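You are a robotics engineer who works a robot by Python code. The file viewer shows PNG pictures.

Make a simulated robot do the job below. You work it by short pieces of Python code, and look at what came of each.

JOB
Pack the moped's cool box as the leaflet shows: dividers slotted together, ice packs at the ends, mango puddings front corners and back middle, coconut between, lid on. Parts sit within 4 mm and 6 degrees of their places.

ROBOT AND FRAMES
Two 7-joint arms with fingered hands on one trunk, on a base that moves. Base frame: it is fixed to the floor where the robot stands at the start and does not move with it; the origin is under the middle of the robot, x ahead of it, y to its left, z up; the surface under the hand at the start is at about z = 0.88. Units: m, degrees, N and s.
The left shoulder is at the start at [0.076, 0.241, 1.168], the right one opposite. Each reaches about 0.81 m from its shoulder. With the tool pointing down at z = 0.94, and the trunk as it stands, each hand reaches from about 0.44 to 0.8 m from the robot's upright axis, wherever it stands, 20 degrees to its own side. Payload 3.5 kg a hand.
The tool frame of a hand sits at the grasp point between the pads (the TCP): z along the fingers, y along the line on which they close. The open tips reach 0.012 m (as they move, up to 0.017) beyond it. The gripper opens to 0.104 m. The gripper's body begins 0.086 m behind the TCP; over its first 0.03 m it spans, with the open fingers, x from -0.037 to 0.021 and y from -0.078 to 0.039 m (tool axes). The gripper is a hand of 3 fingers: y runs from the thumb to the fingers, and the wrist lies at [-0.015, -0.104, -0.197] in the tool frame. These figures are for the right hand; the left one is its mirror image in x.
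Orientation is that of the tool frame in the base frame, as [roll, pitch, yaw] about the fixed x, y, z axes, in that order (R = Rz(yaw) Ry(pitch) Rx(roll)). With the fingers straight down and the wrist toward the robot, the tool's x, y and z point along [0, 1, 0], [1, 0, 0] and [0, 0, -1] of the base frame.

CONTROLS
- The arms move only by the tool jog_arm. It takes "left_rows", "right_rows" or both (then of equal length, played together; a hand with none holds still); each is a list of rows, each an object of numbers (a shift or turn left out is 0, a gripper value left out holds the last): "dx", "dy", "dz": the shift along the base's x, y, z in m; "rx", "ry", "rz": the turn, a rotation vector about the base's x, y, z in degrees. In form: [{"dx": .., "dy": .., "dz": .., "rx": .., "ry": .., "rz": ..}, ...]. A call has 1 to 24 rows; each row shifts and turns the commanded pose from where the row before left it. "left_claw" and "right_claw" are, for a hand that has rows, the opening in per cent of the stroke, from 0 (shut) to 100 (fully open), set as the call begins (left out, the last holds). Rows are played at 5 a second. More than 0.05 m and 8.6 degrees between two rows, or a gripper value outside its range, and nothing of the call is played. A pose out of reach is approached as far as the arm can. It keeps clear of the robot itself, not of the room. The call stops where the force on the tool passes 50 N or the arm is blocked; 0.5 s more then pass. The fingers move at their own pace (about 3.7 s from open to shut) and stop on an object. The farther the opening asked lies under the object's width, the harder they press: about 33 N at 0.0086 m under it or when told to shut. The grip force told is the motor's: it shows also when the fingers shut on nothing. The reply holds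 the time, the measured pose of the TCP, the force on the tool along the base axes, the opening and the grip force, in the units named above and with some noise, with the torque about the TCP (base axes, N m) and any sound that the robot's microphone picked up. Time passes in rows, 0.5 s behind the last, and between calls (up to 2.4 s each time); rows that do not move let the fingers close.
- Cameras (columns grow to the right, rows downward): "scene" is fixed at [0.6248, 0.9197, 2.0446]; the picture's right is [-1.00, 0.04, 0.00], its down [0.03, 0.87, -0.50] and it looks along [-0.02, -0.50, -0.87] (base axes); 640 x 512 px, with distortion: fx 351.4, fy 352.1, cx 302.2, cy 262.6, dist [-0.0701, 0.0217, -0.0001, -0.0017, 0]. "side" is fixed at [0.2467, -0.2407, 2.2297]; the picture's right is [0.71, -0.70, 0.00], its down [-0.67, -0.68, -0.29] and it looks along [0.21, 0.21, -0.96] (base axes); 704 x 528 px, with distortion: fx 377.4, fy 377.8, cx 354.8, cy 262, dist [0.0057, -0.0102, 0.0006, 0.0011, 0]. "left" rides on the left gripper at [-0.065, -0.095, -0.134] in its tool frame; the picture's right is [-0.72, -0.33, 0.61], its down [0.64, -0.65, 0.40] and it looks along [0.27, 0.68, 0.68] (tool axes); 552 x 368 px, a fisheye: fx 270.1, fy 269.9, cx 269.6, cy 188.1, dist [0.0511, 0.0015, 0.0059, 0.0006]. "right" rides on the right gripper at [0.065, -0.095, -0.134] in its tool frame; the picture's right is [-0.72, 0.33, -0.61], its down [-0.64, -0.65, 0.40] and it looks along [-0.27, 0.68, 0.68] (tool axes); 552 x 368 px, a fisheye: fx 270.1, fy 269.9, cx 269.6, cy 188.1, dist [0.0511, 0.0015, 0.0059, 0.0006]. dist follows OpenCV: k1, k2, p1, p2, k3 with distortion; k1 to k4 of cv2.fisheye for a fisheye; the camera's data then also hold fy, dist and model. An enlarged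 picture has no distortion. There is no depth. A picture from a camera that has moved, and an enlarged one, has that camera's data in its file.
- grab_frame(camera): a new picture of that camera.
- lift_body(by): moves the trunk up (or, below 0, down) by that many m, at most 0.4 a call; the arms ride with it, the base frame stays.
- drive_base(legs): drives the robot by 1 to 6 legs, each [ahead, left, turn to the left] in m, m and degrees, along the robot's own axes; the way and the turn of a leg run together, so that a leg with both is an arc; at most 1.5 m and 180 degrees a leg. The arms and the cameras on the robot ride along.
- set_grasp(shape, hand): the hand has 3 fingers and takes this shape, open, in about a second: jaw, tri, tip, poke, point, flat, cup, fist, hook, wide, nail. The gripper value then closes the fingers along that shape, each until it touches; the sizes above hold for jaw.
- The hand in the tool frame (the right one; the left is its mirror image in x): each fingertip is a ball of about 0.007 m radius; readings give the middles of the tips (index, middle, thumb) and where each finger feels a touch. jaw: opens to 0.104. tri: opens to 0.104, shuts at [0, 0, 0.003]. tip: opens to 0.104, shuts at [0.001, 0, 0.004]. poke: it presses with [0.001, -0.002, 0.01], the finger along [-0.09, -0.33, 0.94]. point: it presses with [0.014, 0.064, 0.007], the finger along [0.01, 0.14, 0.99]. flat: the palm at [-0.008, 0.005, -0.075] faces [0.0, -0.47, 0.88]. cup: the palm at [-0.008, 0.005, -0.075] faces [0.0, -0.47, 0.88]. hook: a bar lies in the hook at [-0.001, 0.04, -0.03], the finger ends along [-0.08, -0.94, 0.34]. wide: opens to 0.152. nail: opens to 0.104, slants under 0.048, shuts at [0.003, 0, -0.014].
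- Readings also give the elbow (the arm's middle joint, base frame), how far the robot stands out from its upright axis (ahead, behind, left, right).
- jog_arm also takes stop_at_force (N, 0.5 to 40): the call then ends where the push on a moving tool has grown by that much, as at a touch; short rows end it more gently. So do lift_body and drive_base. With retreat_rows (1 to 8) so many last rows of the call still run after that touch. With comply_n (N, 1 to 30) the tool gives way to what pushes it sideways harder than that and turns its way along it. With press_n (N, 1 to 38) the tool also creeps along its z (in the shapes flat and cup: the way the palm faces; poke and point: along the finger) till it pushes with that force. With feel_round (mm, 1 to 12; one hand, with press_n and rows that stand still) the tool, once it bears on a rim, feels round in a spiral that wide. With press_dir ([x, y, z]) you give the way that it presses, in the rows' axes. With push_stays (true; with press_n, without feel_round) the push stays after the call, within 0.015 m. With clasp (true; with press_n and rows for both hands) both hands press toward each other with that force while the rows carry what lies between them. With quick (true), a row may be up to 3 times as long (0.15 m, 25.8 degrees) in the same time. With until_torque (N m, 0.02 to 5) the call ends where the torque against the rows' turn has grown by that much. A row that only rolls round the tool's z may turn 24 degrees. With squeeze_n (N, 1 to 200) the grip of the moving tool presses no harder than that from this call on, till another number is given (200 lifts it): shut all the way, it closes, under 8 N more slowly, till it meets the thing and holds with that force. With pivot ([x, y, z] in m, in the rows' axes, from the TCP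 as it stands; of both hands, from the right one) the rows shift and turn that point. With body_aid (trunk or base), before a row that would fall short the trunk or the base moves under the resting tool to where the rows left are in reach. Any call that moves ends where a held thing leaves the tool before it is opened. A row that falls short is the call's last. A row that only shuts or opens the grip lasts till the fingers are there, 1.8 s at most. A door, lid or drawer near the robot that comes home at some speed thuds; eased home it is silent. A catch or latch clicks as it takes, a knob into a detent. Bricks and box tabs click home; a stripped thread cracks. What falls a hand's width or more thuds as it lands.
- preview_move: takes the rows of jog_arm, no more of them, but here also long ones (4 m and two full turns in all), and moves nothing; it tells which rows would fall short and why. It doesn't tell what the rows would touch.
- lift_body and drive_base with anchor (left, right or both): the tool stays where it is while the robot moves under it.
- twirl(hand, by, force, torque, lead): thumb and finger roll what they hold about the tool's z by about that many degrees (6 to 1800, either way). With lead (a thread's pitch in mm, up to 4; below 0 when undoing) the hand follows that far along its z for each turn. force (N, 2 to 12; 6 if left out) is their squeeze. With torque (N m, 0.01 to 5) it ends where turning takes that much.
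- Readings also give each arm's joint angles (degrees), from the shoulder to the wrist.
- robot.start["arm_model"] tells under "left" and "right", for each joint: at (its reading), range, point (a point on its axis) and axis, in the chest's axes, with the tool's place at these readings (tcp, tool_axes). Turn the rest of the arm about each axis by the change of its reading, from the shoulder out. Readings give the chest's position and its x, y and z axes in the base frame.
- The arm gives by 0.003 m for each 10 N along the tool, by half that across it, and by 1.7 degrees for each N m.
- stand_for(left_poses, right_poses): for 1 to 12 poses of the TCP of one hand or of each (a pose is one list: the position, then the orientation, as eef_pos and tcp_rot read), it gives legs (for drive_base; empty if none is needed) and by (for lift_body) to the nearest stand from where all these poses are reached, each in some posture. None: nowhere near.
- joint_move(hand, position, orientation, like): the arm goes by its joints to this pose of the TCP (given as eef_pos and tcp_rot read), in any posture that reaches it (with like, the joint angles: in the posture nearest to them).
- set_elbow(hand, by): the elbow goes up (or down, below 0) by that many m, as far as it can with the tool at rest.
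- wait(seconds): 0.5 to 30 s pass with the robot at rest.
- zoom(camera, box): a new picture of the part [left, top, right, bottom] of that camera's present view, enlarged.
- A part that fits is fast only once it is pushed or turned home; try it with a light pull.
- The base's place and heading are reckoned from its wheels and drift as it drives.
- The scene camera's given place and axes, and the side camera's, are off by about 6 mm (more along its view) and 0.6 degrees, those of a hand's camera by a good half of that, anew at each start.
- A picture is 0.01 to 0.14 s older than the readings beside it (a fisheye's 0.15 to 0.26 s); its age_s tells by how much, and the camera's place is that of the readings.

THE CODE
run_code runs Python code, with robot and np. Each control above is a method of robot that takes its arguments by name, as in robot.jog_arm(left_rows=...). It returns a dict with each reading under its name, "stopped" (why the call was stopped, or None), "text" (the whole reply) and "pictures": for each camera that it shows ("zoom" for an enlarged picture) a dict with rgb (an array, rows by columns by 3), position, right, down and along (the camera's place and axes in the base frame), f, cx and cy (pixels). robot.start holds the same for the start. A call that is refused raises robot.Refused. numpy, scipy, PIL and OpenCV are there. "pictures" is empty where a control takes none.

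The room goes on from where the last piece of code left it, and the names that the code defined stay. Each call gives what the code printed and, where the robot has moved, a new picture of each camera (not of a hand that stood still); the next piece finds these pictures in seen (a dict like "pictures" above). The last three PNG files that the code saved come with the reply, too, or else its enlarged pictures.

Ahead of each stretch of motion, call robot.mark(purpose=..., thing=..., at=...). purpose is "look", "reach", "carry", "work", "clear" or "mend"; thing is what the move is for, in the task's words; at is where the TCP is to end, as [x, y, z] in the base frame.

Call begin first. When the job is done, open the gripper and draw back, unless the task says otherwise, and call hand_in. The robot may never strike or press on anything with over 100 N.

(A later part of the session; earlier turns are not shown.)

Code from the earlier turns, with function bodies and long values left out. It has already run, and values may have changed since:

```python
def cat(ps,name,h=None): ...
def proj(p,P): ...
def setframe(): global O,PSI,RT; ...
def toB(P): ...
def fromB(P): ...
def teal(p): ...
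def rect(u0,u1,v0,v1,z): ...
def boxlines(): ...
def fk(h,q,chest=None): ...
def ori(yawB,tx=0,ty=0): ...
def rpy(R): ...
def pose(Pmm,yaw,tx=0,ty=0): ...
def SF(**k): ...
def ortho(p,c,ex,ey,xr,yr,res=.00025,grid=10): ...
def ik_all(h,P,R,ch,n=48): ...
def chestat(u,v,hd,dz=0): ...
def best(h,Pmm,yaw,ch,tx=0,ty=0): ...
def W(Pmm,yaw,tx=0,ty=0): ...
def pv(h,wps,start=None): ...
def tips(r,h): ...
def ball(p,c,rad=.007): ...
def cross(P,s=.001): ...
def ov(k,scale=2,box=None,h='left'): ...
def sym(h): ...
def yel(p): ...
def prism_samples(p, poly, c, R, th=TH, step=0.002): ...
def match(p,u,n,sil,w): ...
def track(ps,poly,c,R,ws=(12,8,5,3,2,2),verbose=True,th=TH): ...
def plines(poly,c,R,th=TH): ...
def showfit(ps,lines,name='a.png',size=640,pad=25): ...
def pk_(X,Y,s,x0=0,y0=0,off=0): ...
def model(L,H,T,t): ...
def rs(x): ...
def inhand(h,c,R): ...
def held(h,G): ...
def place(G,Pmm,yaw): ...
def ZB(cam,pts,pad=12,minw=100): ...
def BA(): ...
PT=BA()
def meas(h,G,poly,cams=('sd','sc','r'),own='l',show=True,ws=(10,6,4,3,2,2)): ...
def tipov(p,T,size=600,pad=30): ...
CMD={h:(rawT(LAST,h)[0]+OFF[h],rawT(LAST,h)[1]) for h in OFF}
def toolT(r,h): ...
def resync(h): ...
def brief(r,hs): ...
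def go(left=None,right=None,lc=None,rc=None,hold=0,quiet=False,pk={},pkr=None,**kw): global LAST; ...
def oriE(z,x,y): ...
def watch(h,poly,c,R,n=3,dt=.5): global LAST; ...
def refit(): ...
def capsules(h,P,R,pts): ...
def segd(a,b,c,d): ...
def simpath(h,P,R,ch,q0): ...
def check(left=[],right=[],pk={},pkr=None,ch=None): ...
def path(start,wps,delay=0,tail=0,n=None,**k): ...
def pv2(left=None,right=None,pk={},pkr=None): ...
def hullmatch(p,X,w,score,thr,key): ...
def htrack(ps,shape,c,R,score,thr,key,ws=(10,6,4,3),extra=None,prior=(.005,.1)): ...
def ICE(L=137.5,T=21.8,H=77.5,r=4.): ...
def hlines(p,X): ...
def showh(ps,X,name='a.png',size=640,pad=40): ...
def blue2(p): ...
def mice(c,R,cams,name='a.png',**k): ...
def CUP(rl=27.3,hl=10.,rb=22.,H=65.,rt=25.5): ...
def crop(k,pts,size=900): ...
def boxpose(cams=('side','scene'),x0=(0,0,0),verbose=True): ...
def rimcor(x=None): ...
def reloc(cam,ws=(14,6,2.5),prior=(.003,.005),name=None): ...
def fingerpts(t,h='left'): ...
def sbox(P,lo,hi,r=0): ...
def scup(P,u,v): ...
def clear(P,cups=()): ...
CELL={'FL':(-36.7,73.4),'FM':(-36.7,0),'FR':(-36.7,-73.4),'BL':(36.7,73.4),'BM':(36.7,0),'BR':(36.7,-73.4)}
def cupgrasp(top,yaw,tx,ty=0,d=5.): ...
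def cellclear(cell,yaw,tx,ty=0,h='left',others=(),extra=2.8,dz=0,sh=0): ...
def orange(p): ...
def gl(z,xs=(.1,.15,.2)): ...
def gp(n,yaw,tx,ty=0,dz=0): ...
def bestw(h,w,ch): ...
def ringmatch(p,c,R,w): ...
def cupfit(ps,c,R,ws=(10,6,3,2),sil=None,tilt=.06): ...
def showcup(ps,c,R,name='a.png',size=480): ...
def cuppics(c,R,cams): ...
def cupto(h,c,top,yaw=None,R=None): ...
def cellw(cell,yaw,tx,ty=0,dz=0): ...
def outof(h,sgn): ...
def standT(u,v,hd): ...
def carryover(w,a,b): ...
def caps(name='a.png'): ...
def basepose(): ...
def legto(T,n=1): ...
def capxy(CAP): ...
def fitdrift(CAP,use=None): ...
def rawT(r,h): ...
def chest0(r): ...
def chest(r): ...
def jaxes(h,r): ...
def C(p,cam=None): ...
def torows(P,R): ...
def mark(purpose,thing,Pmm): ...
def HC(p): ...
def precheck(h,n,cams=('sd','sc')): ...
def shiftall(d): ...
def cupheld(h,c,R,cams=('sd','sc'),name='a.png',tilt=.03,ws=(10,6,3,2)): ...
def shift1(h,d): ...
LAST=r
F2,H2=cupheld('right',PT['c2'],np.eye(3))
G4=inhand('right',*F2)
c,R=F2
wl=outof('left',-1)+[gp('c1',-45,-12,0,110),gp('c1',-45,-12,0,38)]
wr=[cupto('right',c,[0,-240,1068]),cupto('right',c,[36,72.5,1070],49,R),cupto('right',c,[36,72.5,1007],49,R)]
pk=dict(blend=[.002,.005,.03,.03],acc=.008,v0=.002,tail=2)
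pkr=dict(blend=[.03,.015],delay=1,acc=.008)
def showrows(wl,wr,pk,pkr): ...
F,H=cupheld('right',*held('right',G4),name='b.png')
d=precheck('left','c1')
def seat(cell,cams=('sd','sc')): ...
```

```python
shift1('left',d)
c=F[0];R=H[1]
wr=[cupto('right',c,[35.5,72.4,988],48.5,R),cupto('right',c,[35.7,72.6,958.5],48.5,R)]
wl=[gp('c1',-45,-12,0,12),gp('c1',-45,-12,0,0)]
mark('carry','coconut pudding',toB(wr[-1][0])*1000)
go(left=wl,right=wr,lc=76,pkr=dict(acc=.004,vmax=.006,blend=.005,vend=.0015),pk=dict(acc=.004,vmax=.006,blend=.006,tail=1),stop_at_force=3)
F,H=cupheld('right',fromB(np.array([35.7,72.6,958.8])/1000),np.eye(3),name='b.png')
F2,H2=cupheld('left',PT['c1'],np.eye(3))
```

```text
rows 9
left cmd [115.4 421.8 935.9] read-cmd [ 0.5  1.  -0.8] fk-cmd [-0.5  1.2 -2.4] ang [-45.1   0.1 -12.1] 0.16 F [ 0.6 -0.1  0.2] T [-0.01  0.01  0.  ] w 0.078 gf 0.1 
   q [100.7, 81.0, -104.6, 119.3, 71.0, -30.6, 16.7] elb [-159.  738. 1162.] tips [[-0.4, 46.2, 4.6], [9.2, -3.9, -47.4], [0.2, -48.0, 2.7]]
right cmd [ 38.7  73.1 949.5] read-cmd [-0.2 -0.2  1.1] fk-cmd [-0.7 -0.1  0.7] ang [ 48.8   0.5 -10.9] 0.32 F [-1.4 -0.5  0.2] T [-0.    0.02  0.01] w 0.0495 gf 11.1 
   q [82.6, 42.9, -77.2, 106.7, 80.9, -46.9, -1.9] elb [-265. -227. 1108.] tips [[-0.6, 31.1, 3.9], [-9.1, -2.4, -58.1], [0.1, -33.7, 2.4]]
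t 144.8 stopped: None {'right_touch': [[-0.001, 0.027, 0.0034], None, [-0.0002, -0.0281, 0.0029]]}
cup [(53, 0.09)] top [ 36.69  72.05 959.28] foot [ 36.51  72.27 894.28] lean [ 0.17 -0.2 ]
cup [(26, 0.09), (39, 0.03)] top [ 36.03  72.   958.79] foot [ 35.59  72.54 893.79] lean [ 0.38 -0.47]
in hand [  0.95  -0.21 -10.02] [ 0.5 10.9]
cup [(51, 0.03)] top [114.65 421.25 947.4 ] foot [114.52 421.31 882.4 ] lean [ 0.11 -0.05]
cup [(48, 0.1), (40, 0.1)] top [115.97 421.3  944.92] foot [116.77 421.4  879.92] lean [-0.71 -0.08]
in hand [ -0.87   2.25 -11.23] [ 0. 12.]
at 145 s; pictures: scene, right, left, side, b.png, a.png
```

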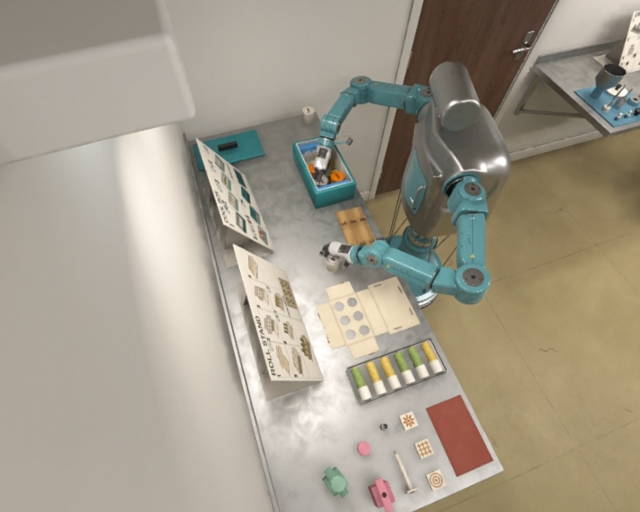

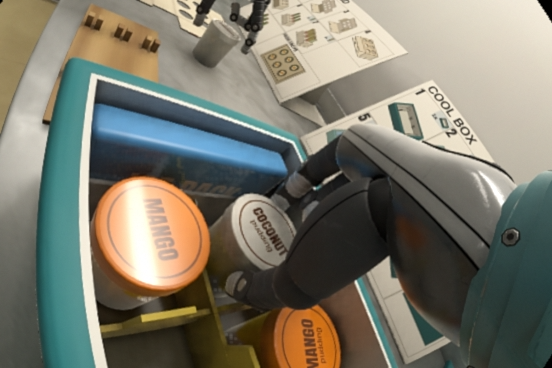

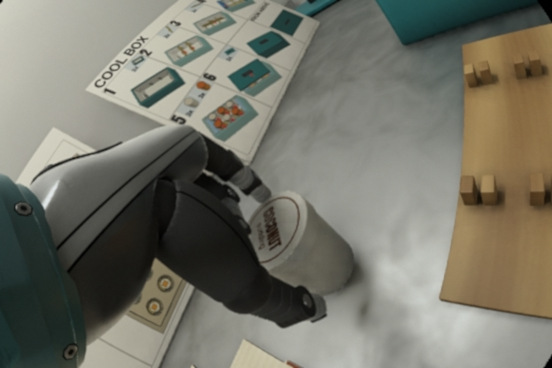

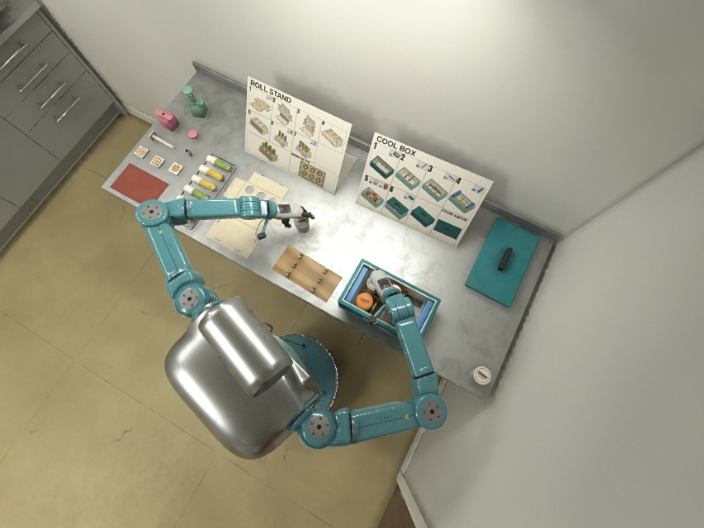

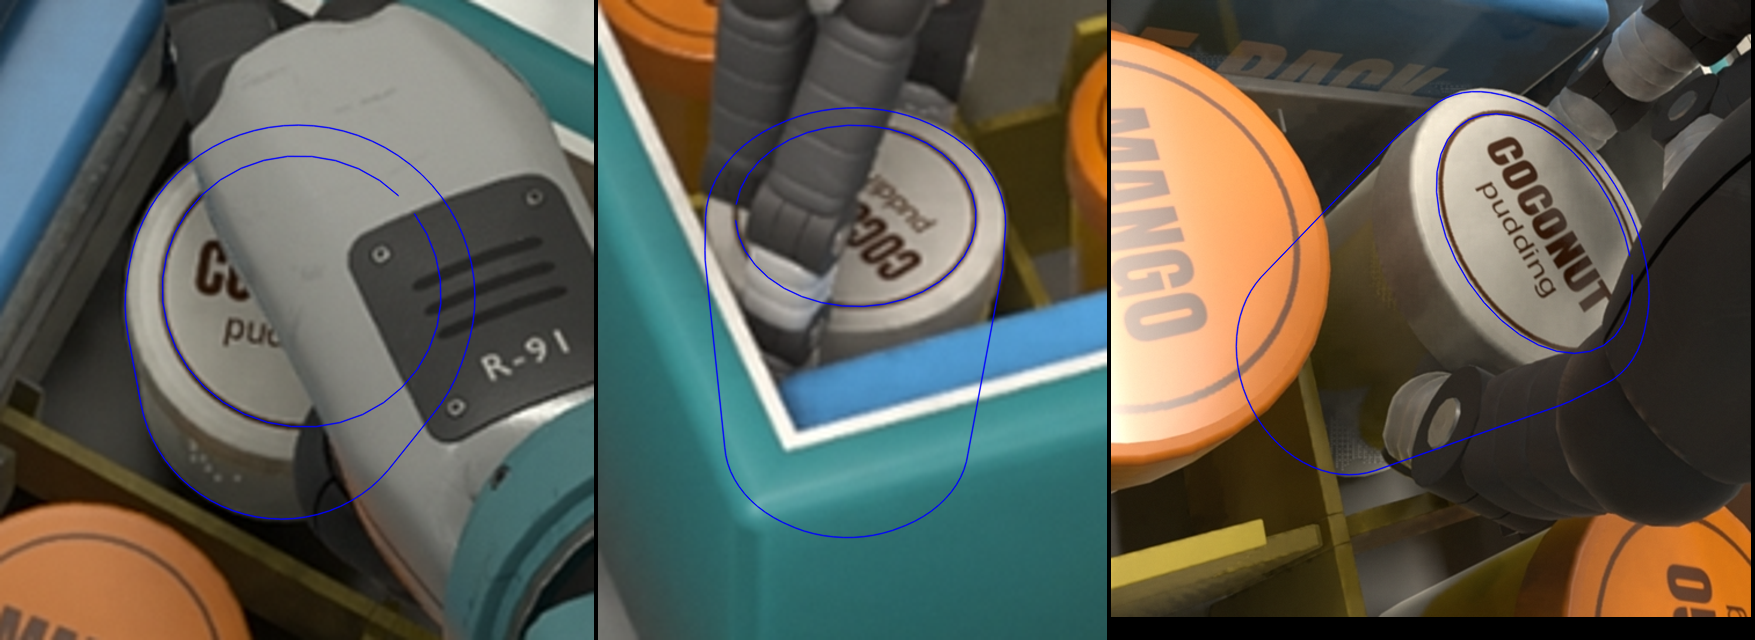

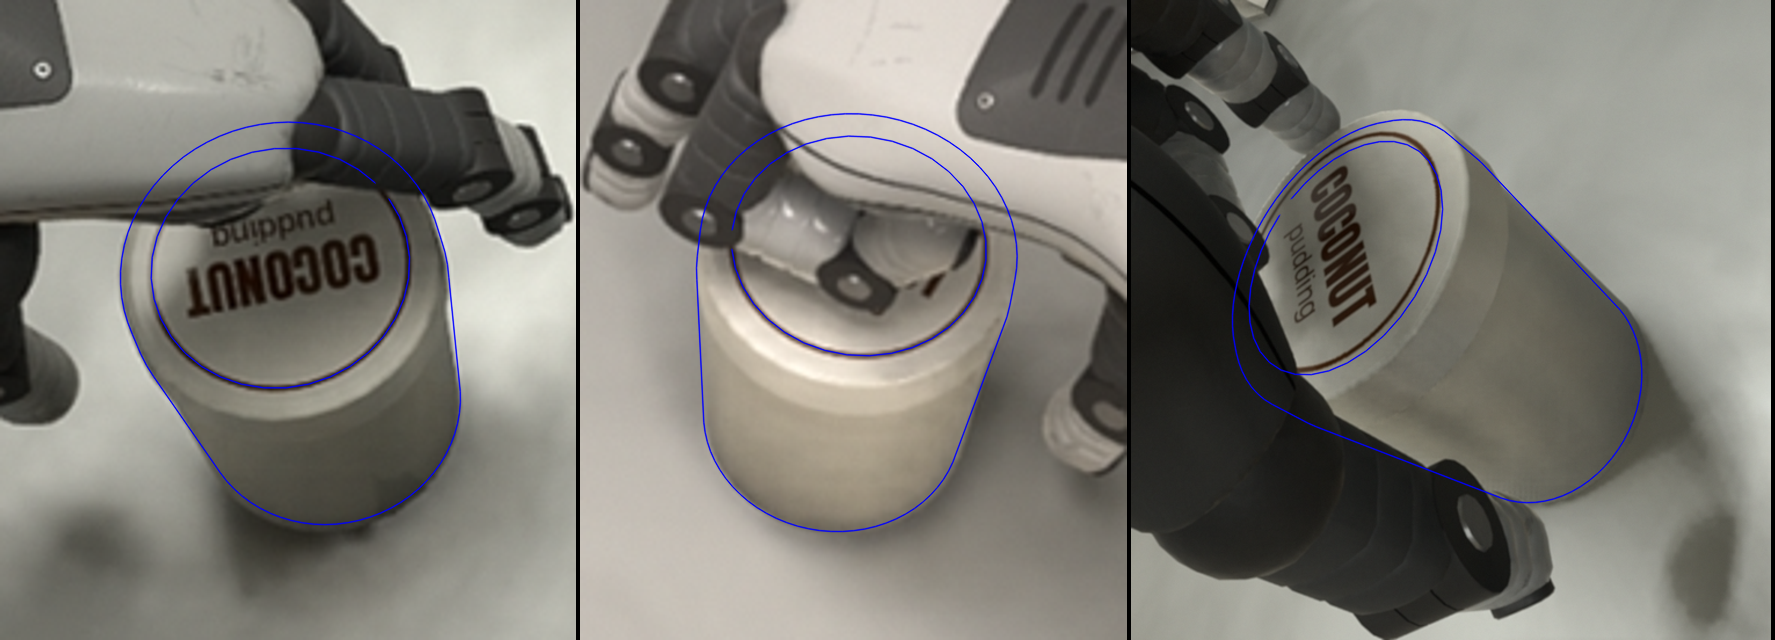

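```python
mark('reach','coconut pudding',toB(CMD['left'][0])*1000+[0,0,1])
go(left=[gp('c1',-45,-12,0,1.)],right=[],lc=0,rc=56,hold=3,squeeze_n=11)
F,H=cupheld('right',fromB(np.array([35.7,72.6,958.8])/1000),np.eye(3),name='b.png')
F2,H2=cupheld('left',PT['c1'],np.eye(3));G5=inhand('left',*F2)
for yw in(-40,-25,-10,0): print(yw,[ (round(b[0]),b[1].round(),(toB(b[2])*1000).round()) for b in [bestw('right',gp('c3',yw,11,8),chest(LAST))]])
for y in(45,48,51,54):
    for tx in(9,11,13): print('FM',y,tx,cellclear('FM',y,tx,8,'right',('BM','FR','FL','BL')))
```

```text
rows 4
left cmd [115.4 421.8 936.9] read-cmd [-0.1  1.7 -1.3] fk-cmd [-0.1  1.  -2.2] ang [-45.1   0.1 -12.1] 0.16 F [ 0.4 -0.2  0.2] T [0.01 0.02 0.02] w 0.053 gf 11.4 
   q [100.8, 81.0, -104.5, 119.3, 71.2, -30.7, 16.6] elb [-159.  738. 1162.] tips [[0.6, 32.9, 4.2], [9.2, -3.9, -47.4], [-1.0, -34.5, 2.9]]
right cmd [ 38.7  73.1 949.5] read-cmd [-0.3 -0.3  1.1] fk-cmd [-0.6 -0.2  0.6] ang [ 48.8   0.5 -10.9] 0.32 F [0.1 0.  0.1] T [ 0.02  0.03 -0.02] w 0.058 gf 0.0 
   q [82.6, 42.9, -77.2, 106.7, 80.9, -46.9, -1.9] elb [-265. -227. 1108.] tips [[-0.3, 36.9, 3.7], [-8.7, -3.8, -49.0], [0.2, -37.8, 3.3]]
t 146.3 stopped: None {'left_touch': [[-0.0005, 0.0278, 0.0028], None, [0.0002, -0.0285, 0.0041]]}
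cup [(54, 0.09)] top [ 36.77  71.92 959.36] foot [ 36.46  72.25 894.36] lean [ 0.27 -0.29]
cup [(26, 0.08), (37, 0.02)] top [ 36.05  72.   958.7 ] foot [ 35.38  72.68 893.71] lean [ 0.59 -0.6 ]
in hand [  0.81  -0.25 -10.11] [ 0.3 10.9]
cup [(50, 0.01)] top [114.29 421.62 947.5 ] foot [114.17 421.71 882.5 ] lean [ 0.11 -0.08]
cup [(44, 0.12), (40, 0.12)] top [115.13 422.25 944.9 ] foot [116.67 422.67 879.92] lean [-1.36 -0.37]
in hand [ -0.87   1.55 -10.46] [ 0. 12.]
-40 [(54, array([ 93.,  77., -86.,  82.,  82., -61.,  33.]), array([-412., -292., 1159.]))]
-25 [(54, array([ 91.,  76., -83.,  76.,  91., -61.,  11.]), array([-405., -292., 1156.]))]
-10 [(51, array([ 90.,  73., -82.,  68., 100., -64., -11.]), array([-389., -290., 1154.]))]
0 [(48, array([102.,  70., -99.,  62., 112., -64., -26.]), array([-374., -288., 1169.]))]
FM 45 9 [(np.float64(-1.8), 'wall'), (np.float64(5.1), 'short')]
FM 45 11 [(np.float64(-1.1), 'wall'), (np.float64(3.8), 'short')]
FM 45 13 [(np.float64(-0.3), 'wall'), (np.float64(2.3), 'short')]
FM 48 9 [(np.float64(-0.2), 'wall'), (np.float64(4.3), 'short')]
FM 48 11 [(np.float64(0.5), 'wall'), (np.float64(2.7), 'short')]
FM 48 13 [(np.float64(1.2), 'wall'), (np.float64(1.4), 'short')]
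FM 51 9 [(np.float64(1.6), 'wall'), (np.float64(3.7), 'short')]
FM 51 11 [(np.float64(2.2), 'wall'), (np.float64(1.7), 'short')]
FM 51 13 [(np.float64(2.1), 'short'), (np.float64(1.0), 'short')]
FM 54 9 [(np.float64(1.0), 'short'), (np.float64(1.8), 'short')]
FM 54 11 [(np.float64(1.0), 'short'), (np.float64(1.0), 'short')]
FM 54 13 [(np.float64(1.0), 'short'), (np.float64(-0.2), 'short')]
at 146 s; pictures: scene, right, left, side, b.png, a.png
```

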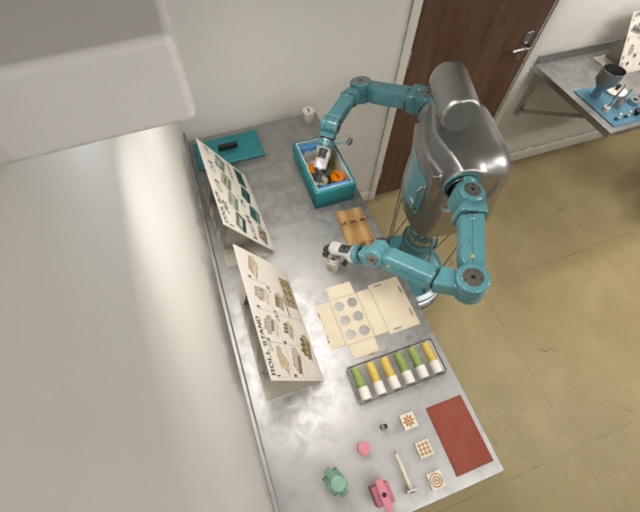

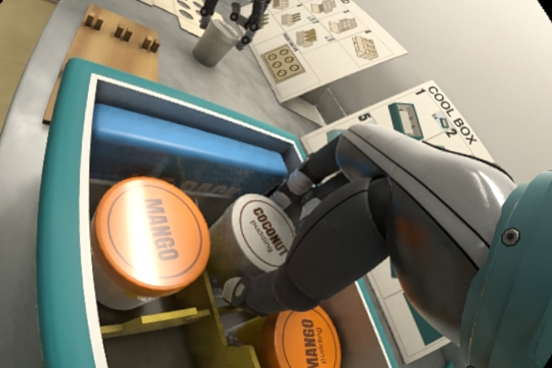

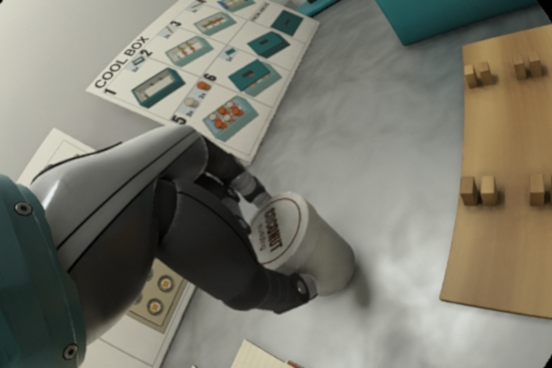

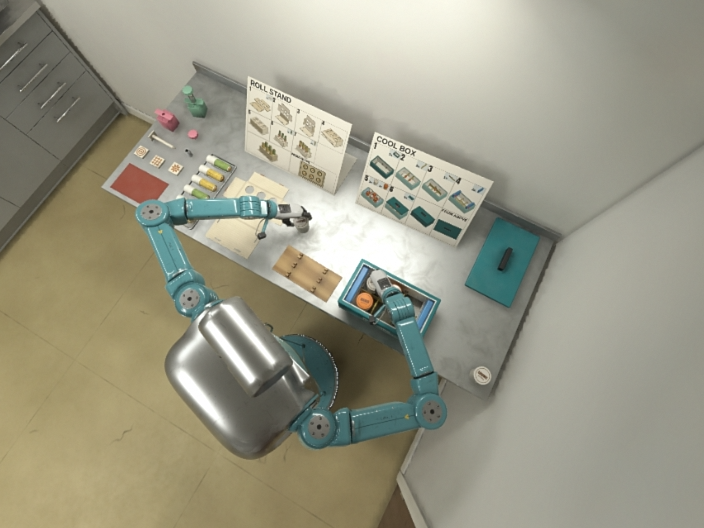

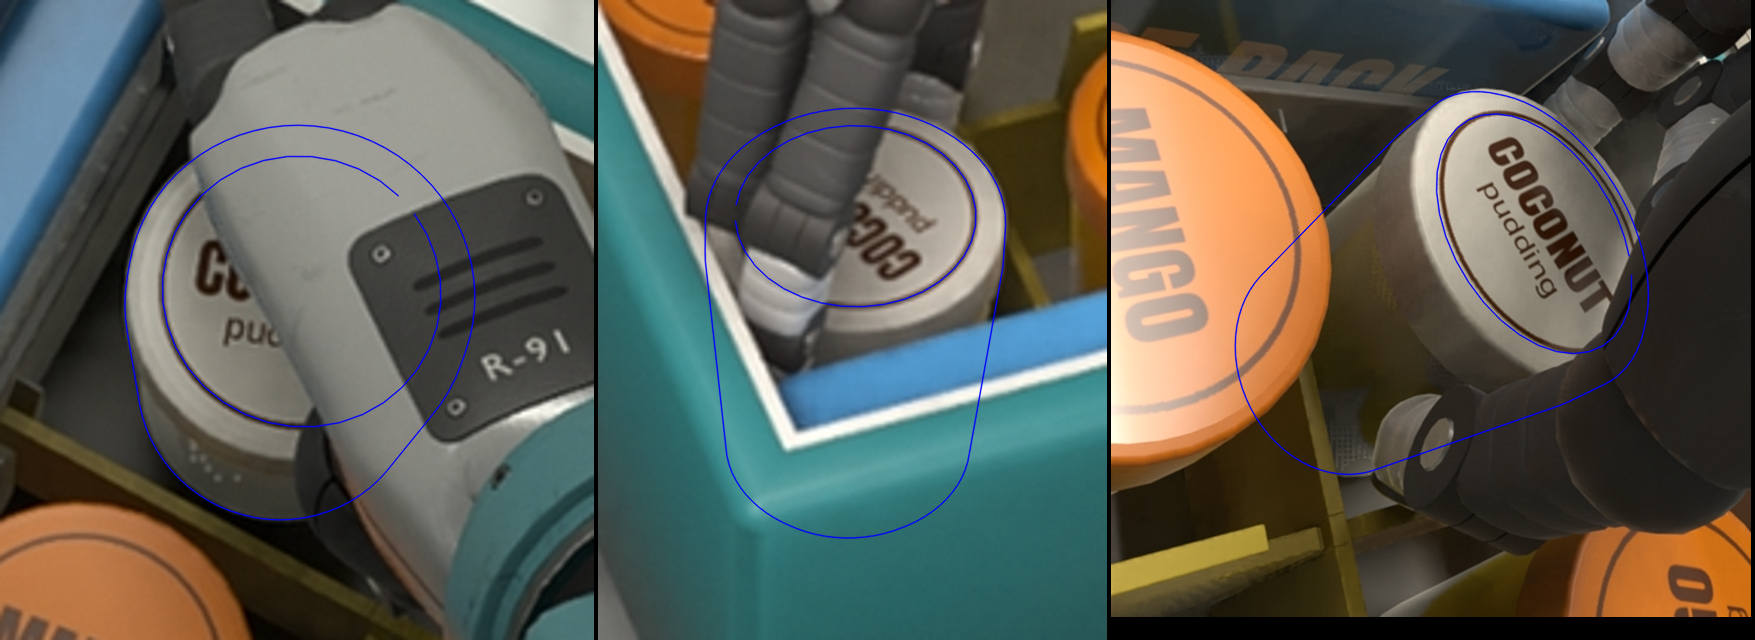

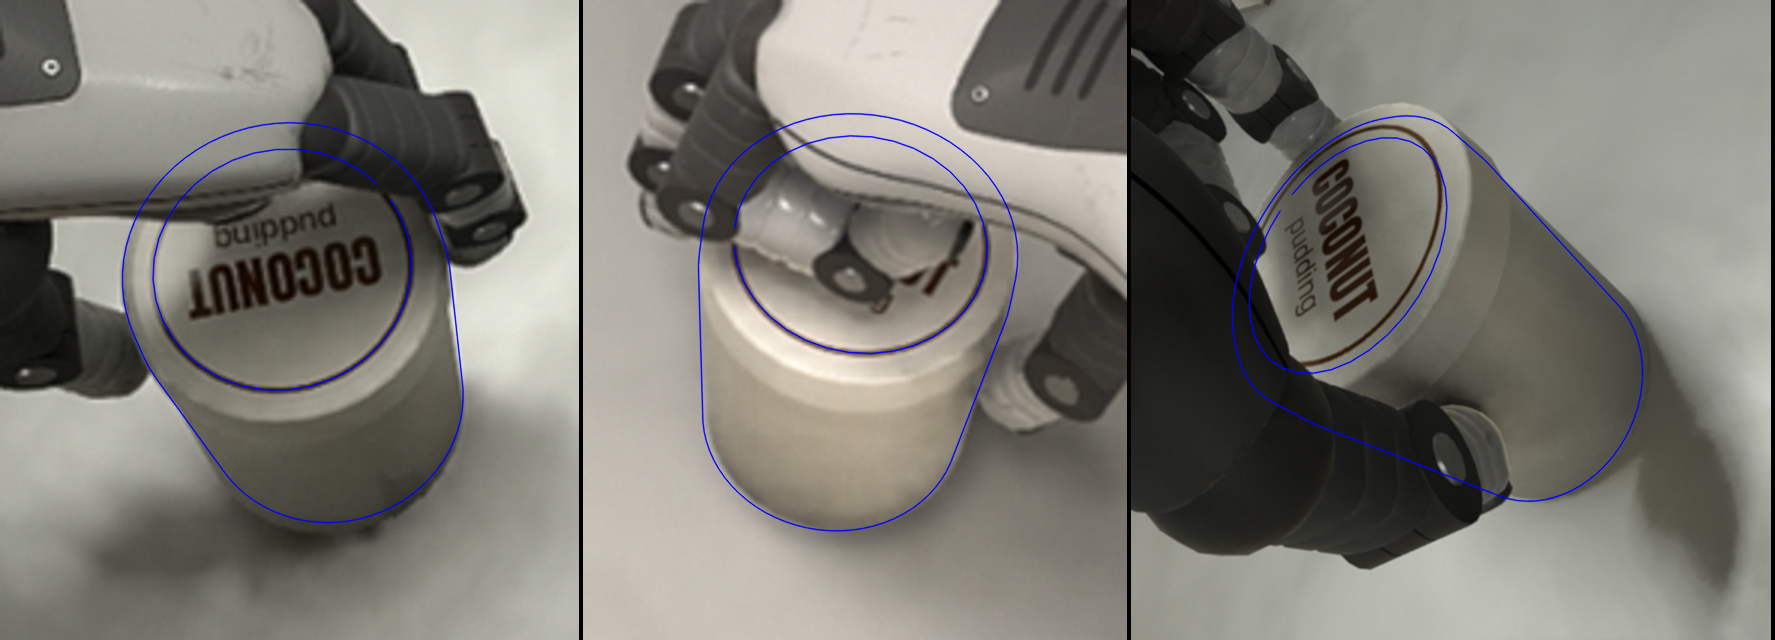

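```python
for yw in(-45,-35,-25,-15):
    w=gp('c3',yw,10,7);m,q,E=bestw('right',w,chest(LAST));cp=capsules('right',w[0],w[1],fk('right',q,chest(LAST))[2])
    fp=np.vstack(fingerpts(46,'right'))/1000@w[1].T+w[0]
    print(yw,[round((min(toB(x[0])[1],toB(x[1])[1])-x[2]+.448)*1000) for x in cp],'fingers',round(min(toB(p)[1] for p in fp)*1000+448))
p=C(ZB('side',np.array([fromB([-.12,-.46,.88]),fromB([.1,-.3,.95]),fromB([-.12,-.3,.95]),fromB([.1,-.46,1.0])]),pad=10))
p2=C(ZB('scene',np.array([fromB([-.12,-.46,.88]),fromB([.1,-.3,.95]),fromB([-.12,-.3,.95]),fromB([.1,-.46,1.0])]),pad=10))
import cv2
ims=[]
for q in(p,p2):
    im=q['rgb'].copy();L=proj(q,np.array([fromB([u,-.448,.88]) for u in np.linspace(-.12,.2,10)]))
    for x in L: cv2.circle(im,tuple(int(a) for a in x),2,(255,0,0),-1)
    ims.append(im)
cat(ims,'a.png')
```

```text
-45 [104, 84, 42, 25, 21, 1, 11, 62, 129] fingers 18
-35 [104, 84, 28, 11, 13, 4, 17, 58, 124] fingers 22
-25 [104, 84, 14, -3, 7, 9, 25, 54, 118] fingers 28
-15 [105, 85, 0, -17, 1, 15, 33, 50, 109] fingers 35
at 146 s; pictures: a.png
```

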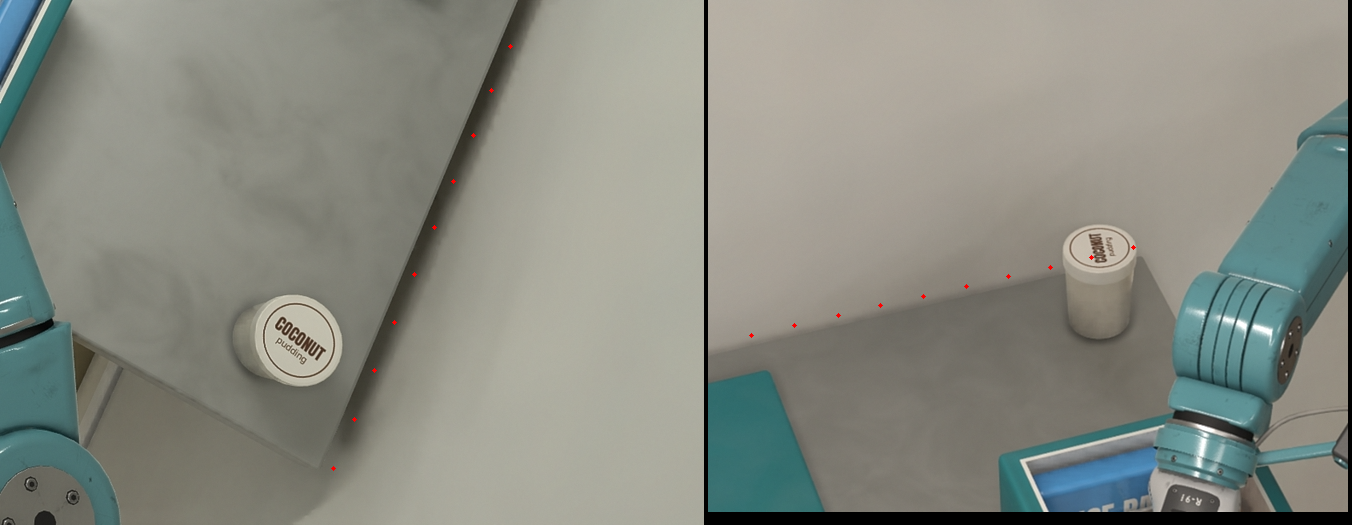

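```python
ch=chest(LAST)
for yw,tx,ty in[(-25,10,-8),(-15,10,-8),(-35,10,-8),(-30,12,0),(-30,12,3)]:
    w=gp('c3',yw,tx,ty);m,q,E=bestw('right',w,ch);cp=capsules('right',w[0],w[1],fk('right',q,ch)[2])
    fp=np.vstack(fingerpts(46,'right'))/1000@w[1].T+w[0]
    print(yw,tx,ty,round(m),[round((min(toB(x[0])[1],toB(x[1])[1])-x[2]+.448)*1000) for x in cp],'fingers',round(min(toB(p)[1] for p in fp)*1000+448))
O=('BM','FR','FL','BL','BR')
for y,tx,ty in[(-48,10,-8),(-51,10,-8),(-48,11,-6),(-51,11,-6),(-46,10,-8),(51,12,0),(54,12,0),(51,12,3),(53,12,3),(52,11,4)]:
    b=bestw('right',cellw('FM',y,tx,ty),ch);b2=bestw('right',cellw('FM',y,tx,ty,110),ch)
    print('FM',y,tx,ty,[(float(a),k) for a,k in cellclear('FM',y,tx,ty,'right',O)],round(b[0]),b[1].round(),round(b2[0]),b2[1].round())
```

```text
-25 10 -8 51 [105, 85, 65, 48, 41, 30, 33, 67, 154] fingers 36
-15 10 -8 54 [104, 84, 55, 38, 37, 37, 42, 63, 147] fingers 44
-35 10 -8 47 [106, 86, 74, 57, 44, 23, 25, 70, 157] fingers 30
-30 12 0 51 [105, 85, 40, 23, 23, 14, 24, 64, 135] fingers 28
-30 12 3 52 [105, 85, 30, 13, 16, 11, 23, 60, 128] fingers 27
Traceback (most recent call last):
  File "code97", line 8, in <module>
    b=bestw('right',cellw('FM',y,tx,ty),ch);b2=bestw('right',cellw('FM',y,tx,ty,110),ch)
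                    ~~~~~^^^^^^^^^^^^^^
  File "code69", line 4, in cellw
    def cellw(cell,yaw,tx,ty=0,dz=0): return gp([*CELL[cell],958.5],yaw,tx,ty,dz)
                                             ~~^^^^^^^^^^^^^^^^^^^^^^^^^^^^^^^^^^
  File "code61", line 9, in gp
    P,A=cupgrasp(toB(PT[n])*1000 if isinstance(n,str) else np.array(n,float),yaw,tx,ty);return fromB((P+[0,0,dz])/1000),RT@A
                                                                                               ~~~~~^^^^^^^^^^^^^^^^^^^
  File "code10", line 11, in fromB
    def fromB(P): return np.array(P,float)@RT.T+O
                         ~~~~~~~~~~~~~~~~~~~~~~^~
numpy._core._exceptions._UFuncNoLoopError: ufunc 'add' did not contain a loop with signature matching types (dtype('float64'), dtype('<U2')) -> None
at 146 s; pictures: none, as the robot has not moved
```

```python
est=[X[0]-RT@(np.array(b)/1000) for X,b in((F,[36.05,72.,958.7]),(F2,[115.13,422.25,944.9]),(H,[36.77,71.92,959.36]),(H2,[114.29,421.62,947.5]))]
print(np.array(est)*1000, np.mean([PT[k] for k in('rimBL','rimBR','rimFL','rimFR')],0)*1000)
O=np.mean(est,0);O[2]=0;O_SAVE=O.copy()
for k in('c1','c2','c3'): print(k,(toB(PT[k])*1000).round(1))
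oth=('BM','FR','FL','BL','BR')
for y,tx,ty in[(-48,10,-8),(-51,10,-8),(-48,11,-6),(-51,11,-6),(-46,10,-8),(51,12,0),(54,12,0),(51,12,3),(53,12,3),(52,11,4)]:
    b=bestw('right',cellw('FM',y,tx,ty),ch);b2=bestw('right',cellw('FM',y,tx,ty,110),ch)
    print('FM',y,tx,ty,[(float(a),k) for a,k in cellclear('FM',y,tx,ty,'right',oth)],round(b[0]),b[1].round(),round(b2[0]),b2[1].round())
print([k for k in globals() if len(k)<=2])
```

```text
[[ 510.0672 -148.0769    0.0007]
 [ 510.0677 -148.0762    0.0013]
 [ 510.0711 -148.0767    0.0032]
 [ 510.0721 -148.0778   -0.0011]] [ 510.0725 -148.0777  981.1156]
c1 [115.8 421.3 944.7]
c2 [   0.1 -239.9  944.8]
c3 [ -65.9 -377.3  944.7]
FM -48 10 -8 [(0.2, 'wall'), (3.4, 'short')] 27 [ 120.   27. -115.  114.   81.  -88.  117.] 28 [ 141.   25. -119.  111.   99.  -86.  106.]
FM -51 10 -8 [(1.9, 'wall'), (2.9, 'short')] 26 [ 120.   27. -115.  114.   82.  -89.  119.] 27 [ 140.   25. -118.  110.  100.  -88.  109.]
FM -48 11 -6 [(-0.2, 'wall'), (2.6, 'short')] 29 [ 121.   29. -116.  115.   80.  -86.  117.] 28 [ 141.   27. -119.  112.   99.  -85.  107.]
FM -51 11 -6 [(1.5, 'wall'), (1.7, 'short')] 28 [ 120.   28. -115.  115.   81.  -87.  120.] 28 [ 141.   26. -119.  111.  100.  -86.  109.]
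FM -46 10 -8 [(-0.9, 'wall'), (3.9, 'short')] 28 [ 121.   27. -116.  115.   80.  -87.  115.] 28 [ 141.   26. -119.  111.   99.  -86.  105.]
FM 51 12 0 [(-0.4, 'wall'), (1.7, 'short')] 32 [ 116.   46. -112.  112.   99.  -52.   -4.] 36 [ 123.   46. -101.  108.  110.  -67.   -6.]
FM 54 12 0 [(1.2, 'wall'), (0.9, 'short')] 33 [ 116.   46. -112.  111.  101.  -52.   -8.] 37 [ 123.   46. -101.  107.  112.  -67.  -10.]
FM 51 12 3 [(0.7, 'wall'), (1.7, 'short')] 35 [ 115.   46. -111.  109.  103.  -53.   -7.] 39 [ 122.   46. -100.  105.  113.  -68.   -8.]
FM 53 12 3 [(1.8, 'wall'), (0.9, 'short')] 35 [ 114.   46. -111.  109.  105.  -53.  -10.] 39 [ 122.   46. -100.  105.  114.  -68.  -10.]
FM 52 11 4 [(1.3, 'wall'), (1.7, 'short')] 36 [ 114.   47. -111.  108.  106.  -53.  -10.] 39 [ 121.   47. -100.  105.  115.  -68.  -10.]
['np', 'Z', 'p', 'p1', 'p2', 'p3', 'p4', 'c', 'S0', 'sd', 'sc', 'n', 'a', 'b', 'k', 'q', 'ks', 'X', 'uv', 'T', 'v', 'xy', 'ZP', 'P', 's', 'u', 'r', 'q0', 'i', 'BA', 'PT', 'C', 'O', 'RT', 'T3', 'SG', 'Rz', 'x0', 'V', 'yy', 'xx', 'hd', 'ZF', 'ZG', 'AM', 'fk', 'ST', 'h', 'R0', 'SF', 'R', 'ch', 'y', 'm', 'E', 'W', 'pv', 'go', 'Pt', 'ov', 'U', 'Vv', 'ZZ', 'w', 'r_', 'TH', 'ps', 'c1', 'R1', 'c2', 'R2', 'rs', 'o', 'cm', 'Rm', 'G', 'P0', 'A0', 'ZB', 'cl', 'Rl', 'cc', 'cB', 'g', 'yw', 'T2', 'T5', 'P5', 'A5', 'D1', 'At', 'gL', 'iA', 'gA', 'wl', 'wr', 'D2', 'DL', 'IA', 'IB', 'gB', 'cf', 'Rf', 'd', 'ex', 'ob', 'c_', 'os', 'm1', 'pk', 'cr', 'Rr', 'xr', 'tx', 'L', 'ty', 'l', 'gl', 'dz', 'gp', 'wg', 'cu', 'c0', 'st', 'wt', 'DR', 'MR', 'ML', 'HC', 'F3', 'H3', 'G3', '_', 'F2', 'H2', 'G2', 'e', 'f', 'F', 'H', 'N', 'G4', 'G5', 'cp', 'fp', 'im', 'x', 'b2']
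at 146 s; pictures: none, as the robot has not moved
```

```python
import dis,types
def gl_(co):
    s={i.argval for i in dis.get_instructions(co) if i.opname=='LOAD_GLOBAL'}
    for k_ in co.co_consts:
        if isinstance(k_,types.CodeType): s|=gl_(k_)
    return s
use={}
for nm,fn in list(globals().items()):
    if isinstance(fn,types.FunctionType) and fn.__code__.co_filename.startswith('code'):
        for g_ in gl_(fn.__code__):
            if len(g_)<=3 and g_ in globals(): use.setdefault(g_,[]).append(nm)
print({k_:v_[:4] for k_,v_ in use.items()})
c,R=F2[0],H2[1]
wr=outof('right',-1)+[gp('c3',-25,10,-8,105),gp('c3',-25,10,-8,38)]
wl=[cupto('left',c,[115,421,1068]),cupto('left',c,[36,-72,1070],-49,R),cupto('left',c,[36,-72,1008],-49,R)]
pkr=dict(blend=[.002,.005,.03,.03],acc=.008,v0=.002,tail=1);pk=dict(blend=[.03,.015],acc=.009,vmax=.045)
check(left=wl,right=wr,pk=pk,pkr=pkr);pv2(wl,wr,pk,pkr);showrows(wl,wr,pk,pkr)
print(pv('right',wr+[gp('c3',-25,10,-8),gp('c3',-25,10,-8,120),cellw('FM',-51,10,-8,110),cellw('FM',-51,10,-8)])['text'][:400])
```

```text
{'np': ['cat', 'camR', 'proj', 'ray'], 'cv2': ['ray', 'contour', 'overlay', 'fk'], 'ray': ['onz', 'tri'], 'OBS': ['add', 'BA'], 'Z': ['ZP', 'ZB'], 'red': ['ring', 'boxpose', 'reloc', 'ringmatch'], 'Rot': ['corr', 'setframe', 'Rz', 'ori'], 'PT': ['BA', 'setframe', 'ov', 'gp'], 'PIC': ['BA', 'C', 'crop'], 'CAL': ['BA', 'C'], 'C': ['BA', 'T3', 'ov', 'ZB'], 'tri': ['BA', 'T3', 'caps'], 'DR': ['C', 'chest', 'torows', 'mark'], 'PSI': ['setframe', 'fitbox', 'ori', 'chestat'], 'RT': ['toB', 'fromB', 'brief', 'track'], 'O': ['toB', 'fromB'], 'toB': ['T3', 'brief', 'go', 'track'], 'SPH': ['rbox'], 'SG': ['rbox'], 'Rz': ['fitbox', 'ori', 'chestat', 'place'], 'ZG': ['boxlines'], 'ZF': ['boxlines'], 'AM': ['fk', 'ik_all', 'jaxes'],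 'ST': ['chest', 'chestat', 'brief'], 'R0': ['ori', 'brief', 'oriE'], 'ori': ['pose', 'best', 'W', 'cupgrasp'], 'rpy': ['pose'], 'OFF': ['toolT', 'brief', 'go', 'resync'], 'CMD': ['toolT', 'brief', 'go', 'resync'], 'fk': ['brief', 'simpath', 'f'], 'yel': ['match'], 'cat': ['showfit', 'showh', 'showcup', 'caps'], 'pk_': ['model'], 'ps': ['rs'], 'c': ['rs'], 'R': ['rs'], 'ZB': ['meas', 'watch', 'mice', 'boxpose'], 'OBJ': ['refit'], 'ICE': ['mice'], 'th_': ['CUP'], 'BOX': ['rimcor'], 'S40': ['fingerpts'], 'CUP': ['cupfit', 'showcup', 'cuppics', 'precheck'], 'gp': ['cellw'], 'onz': ['capxy'], 'HC': ['precheck', 'cupheld'], 'gl_': ['gl_'], 'dis': ['gl_']}
0 gap 267 (6, 6) wall 150 margins 25 38 elbows [-157.  738. 1166.] [-252. -226. 1102.]
1 gap 267 (6, 6) wall 149 margins 24 38 elbows [-158.  739. 1169.] [-252. -227. 1106.]
2 gap 269 (6, 6) wall 146 margins 24 37 elbows [-160.  739. 1174.] [-253. -230. 1114.]
3 gap 270 (6, 6) wall 145 margins 23 37 elbows [-162.  740. 1182.] [-252. -231. 1127.]
4 gap 272 (6, 6) wall 143 margins 24 37 elbows [-163.  740. 1192.] [-250. -233. 1144.]
5 gap 281 (6, 6) wall 136 margins 24 36 elbows [-158.  736. 1207.] [-260. -240. 1155.]
6 gap 276 (6, 6) wall 124 margins 22 34 elbows [-134.  718. 1221.] [-279. -252. 1154.]
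7 gap 280 (6, 6) wall 110 margins 21 32 elbows [-109.  694. 1235.] [-305. -266. 1163.]
8 gap 284 (6, 6) wall 100 margins 21 32 elbows [ -85.  664. 1248.] [-330. -276. 1173.]
9 gap 289 (6, 6) wall 94 margins 23 33 elbows [ -64.  629. 1259.] [-352. -282. 1181.]
10 gap 294 (6, 6) wall 90 margins 25 35 elbows [ -47.  591. 1268.] [-367. -286. 1175.]
11 gap 299 (6, 5) wall 88 margins 29 38 elbows [ -35.  550. 1275.] [-378. -288. 1169.]
12 gap 283 (8, 8) wall 86 margins 35 37 elbows [ -28.  509. 1278.] [-385. -290. 1164.]
13 gap 269 (8, 8) wall 86 margins 40 33 elbows [ -26.  467. 1278.] [-388. -290. 1161.]
14 gap 256 (5, 8) wall 79 margins 33 30 elbows [ -29.  426. 1275.] [-387. -290. 1159.]
15 gap 227 (5, 8) wall 48 margins 25 28 elbows [ -37.  385. 1269.] [-381. -289. 1159.]
16 gap 202 (5, 8) wall 31 margins 17 32 elbows [ -50.  347. 1261.] [-387. -290. 1159.]
17 gap 181 (5, 8) wall 30 margins 12 37 elbows [ -58.  324. 1246.] [-393. -290. 1159.]
18 gap 181 (5, 8) wall 30 margins 12 38 elbows [ -54.  323. 1232.] [-394. -290. 1151.]
19 gap 182 (5, 8) wall 30 margins 12 39 elbows [ -52.  322. 1222.] [-395. -290. 1147.]
20 gap 183 (5, 8) wall 30 margins 12 39 elbows [ -52.  322. 1217.] [-395. -290. 1147.]
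20 ['every row is in reach']
[[ 115.4  421.8  936.9   38.7   73.1  949.5]
 [ 115.4  421.7  944.8   38.3   72.7  955.3]
 [ 115.3  421.5  960.8   36.3   70.3  968.5]
 [ 115.3  421.3  984.8   35.4   69.4  989.9]
 [ 115.3  421.  1017.    34.3   68.  1019.1]
 [ 113.7  411.2 1054.3   29.6   49.9 1042.7]
 [ 107.2  370.2 1060.2   22.    15.5 1044.2]
 [ 100.4  328.  1060.4   12.4  -27.8 1043.9]
 [  93.7  285.8 1060.6    2.7  -71.1 1043.6]
 [  86.9  243.7 1060.8   -6.9 -114.5 1043.4]
 [  80.1  201.5 1060.9  -16.5 -157.8 1043.1]
 [  73.4  159.3 1061.1  -26.1 -201.1 1042.8]
 [  66.6  117.1 1061.3  -35.7 -244.5 1042.6]
 [  59.9   74.9 1061.4  -45.3 -287.8 1042.3]
 [  53.1   32.8 1061.6  -54.9 -331.  1042.1]
 [  46.3   -9.4 1061.8  -61.3 -359.6 1040.3]
 [  40.   -49.  1062.   -65.  -376.2 1021.6]
 [  36.2  -72.5 1047.9  -65.2 -377.2  998.2]
 [  36.2  -72.5 1023.9  -65.2 -377.2  982.6]
 [  36.2  -72.5 1007.9  -65.2 -377.2  974.8]
 [  36.2  -72.5 1000.   -65.2 -377.2  974.8]]
every row is in reach
right fingertips at the last pose, as now bent (base frame): [[0.491, -0.186, 0.941], [0.467, -0.17, 1.001], [0.433, -0.142, 0.955]]
at 146 s; pictures: scene, side
```

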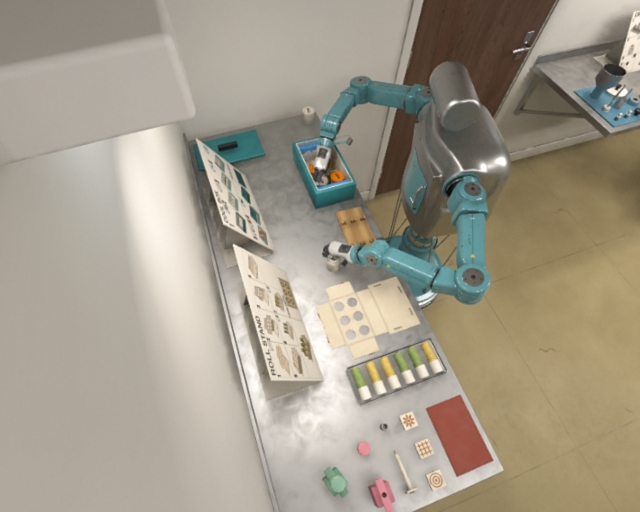

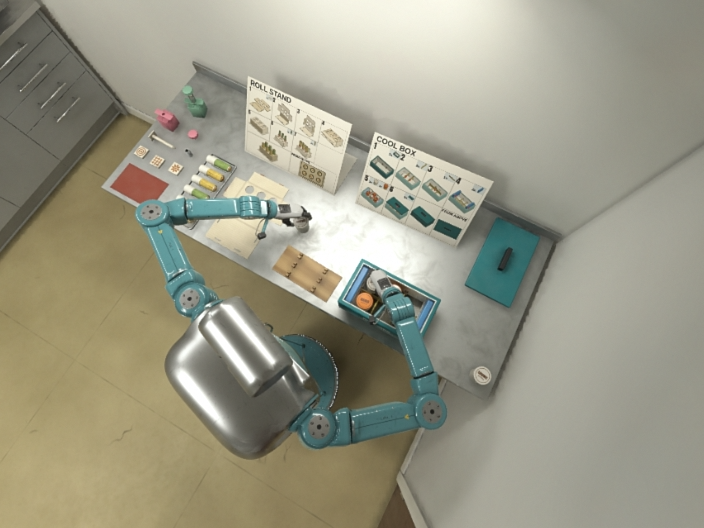

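```python
mark('carry','coconut pudding',[36.2,-72.5,950.5])
go(left=wl,right=wr,pk=pk,pkr=pkr)
F,H=cupheld('left',*held('left',G5),name='b.png')
d=precheck('right','c3')
seat('BL');boxpose()
```

```text
rows 20
left cmd [  36.2  -72.5 1000. ] read-cmd [-0.2 -0.7 -0.2] fk-cmd [-0.1 -0.1 -1.2] ang [-49.1  -0.1 -12.4] 0.31 F [ 0.4  0.3 -1.7] T [-0.01  0.01  0.  ] w 0.0495 gf 11.0 
   q [101.9, -8.7, -93.3, 73.6, 51.9, -57.2, 61.6] elb [ -51.  325. 1180.] tips [[0.4, 30.9, 4.2], [9.2, -2.7, -58.6], [0.2, -34.0, 2.7]]
right cmd [ -65.2 -377.2  974.8] read-cmd [0.  1.  0.6] fk-cmd [-0.9  1.   0.1] ang [-24.8  -7.9   9.7] 0.41 F [ 0.1 -0.3 -1.1] T [-0.02  0.01 -0.02] w 0.0579 gf 0.1 
   q [92.9, 74.9, -78.6, 87.0, 70.9, -73.0, 21.9] elb [-415. -288. 1165.] tips [[-0.3, 36.9, 3.7], [-8.8, -2.8, -48.2], [0.2, -37.8, 3.3]]
t 151.0 stopped: None {'left_touch': [[-0.0001, 0.0269, 0.0021], None, [-0.0001, -0.0296, 0.0032]]}
cup [(53, 0.09)] top [  33.81  -71.65 1010.66] foot [ 35.18 -71.92 945.68] lean [-1.21  0.23]
cup [(30, 0.01), (49, 0.01)] top [  34.37  -74.06 1009.07] foot [ 36.06 -74.02 944.09] lean [-1.49 -0.03]
in hand [ -1.25   0.05 -10.85] [-0.7 11.1]
cup seen from hand minus map (B) [-0.1  1.2  0. ] 22.93 0.53
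BL cup [(25, 0.11), (72, 0.02)] top [ 35.83  72.14 958.99] foot [ 36.07  72.28 893.99] lean [-0.21 -0.12]
box du,dv,dyaw [-0.1   0.05  0.01] 966 0.2
at 151 s; pictures: scene, right, left, side, b.png, a.png
```

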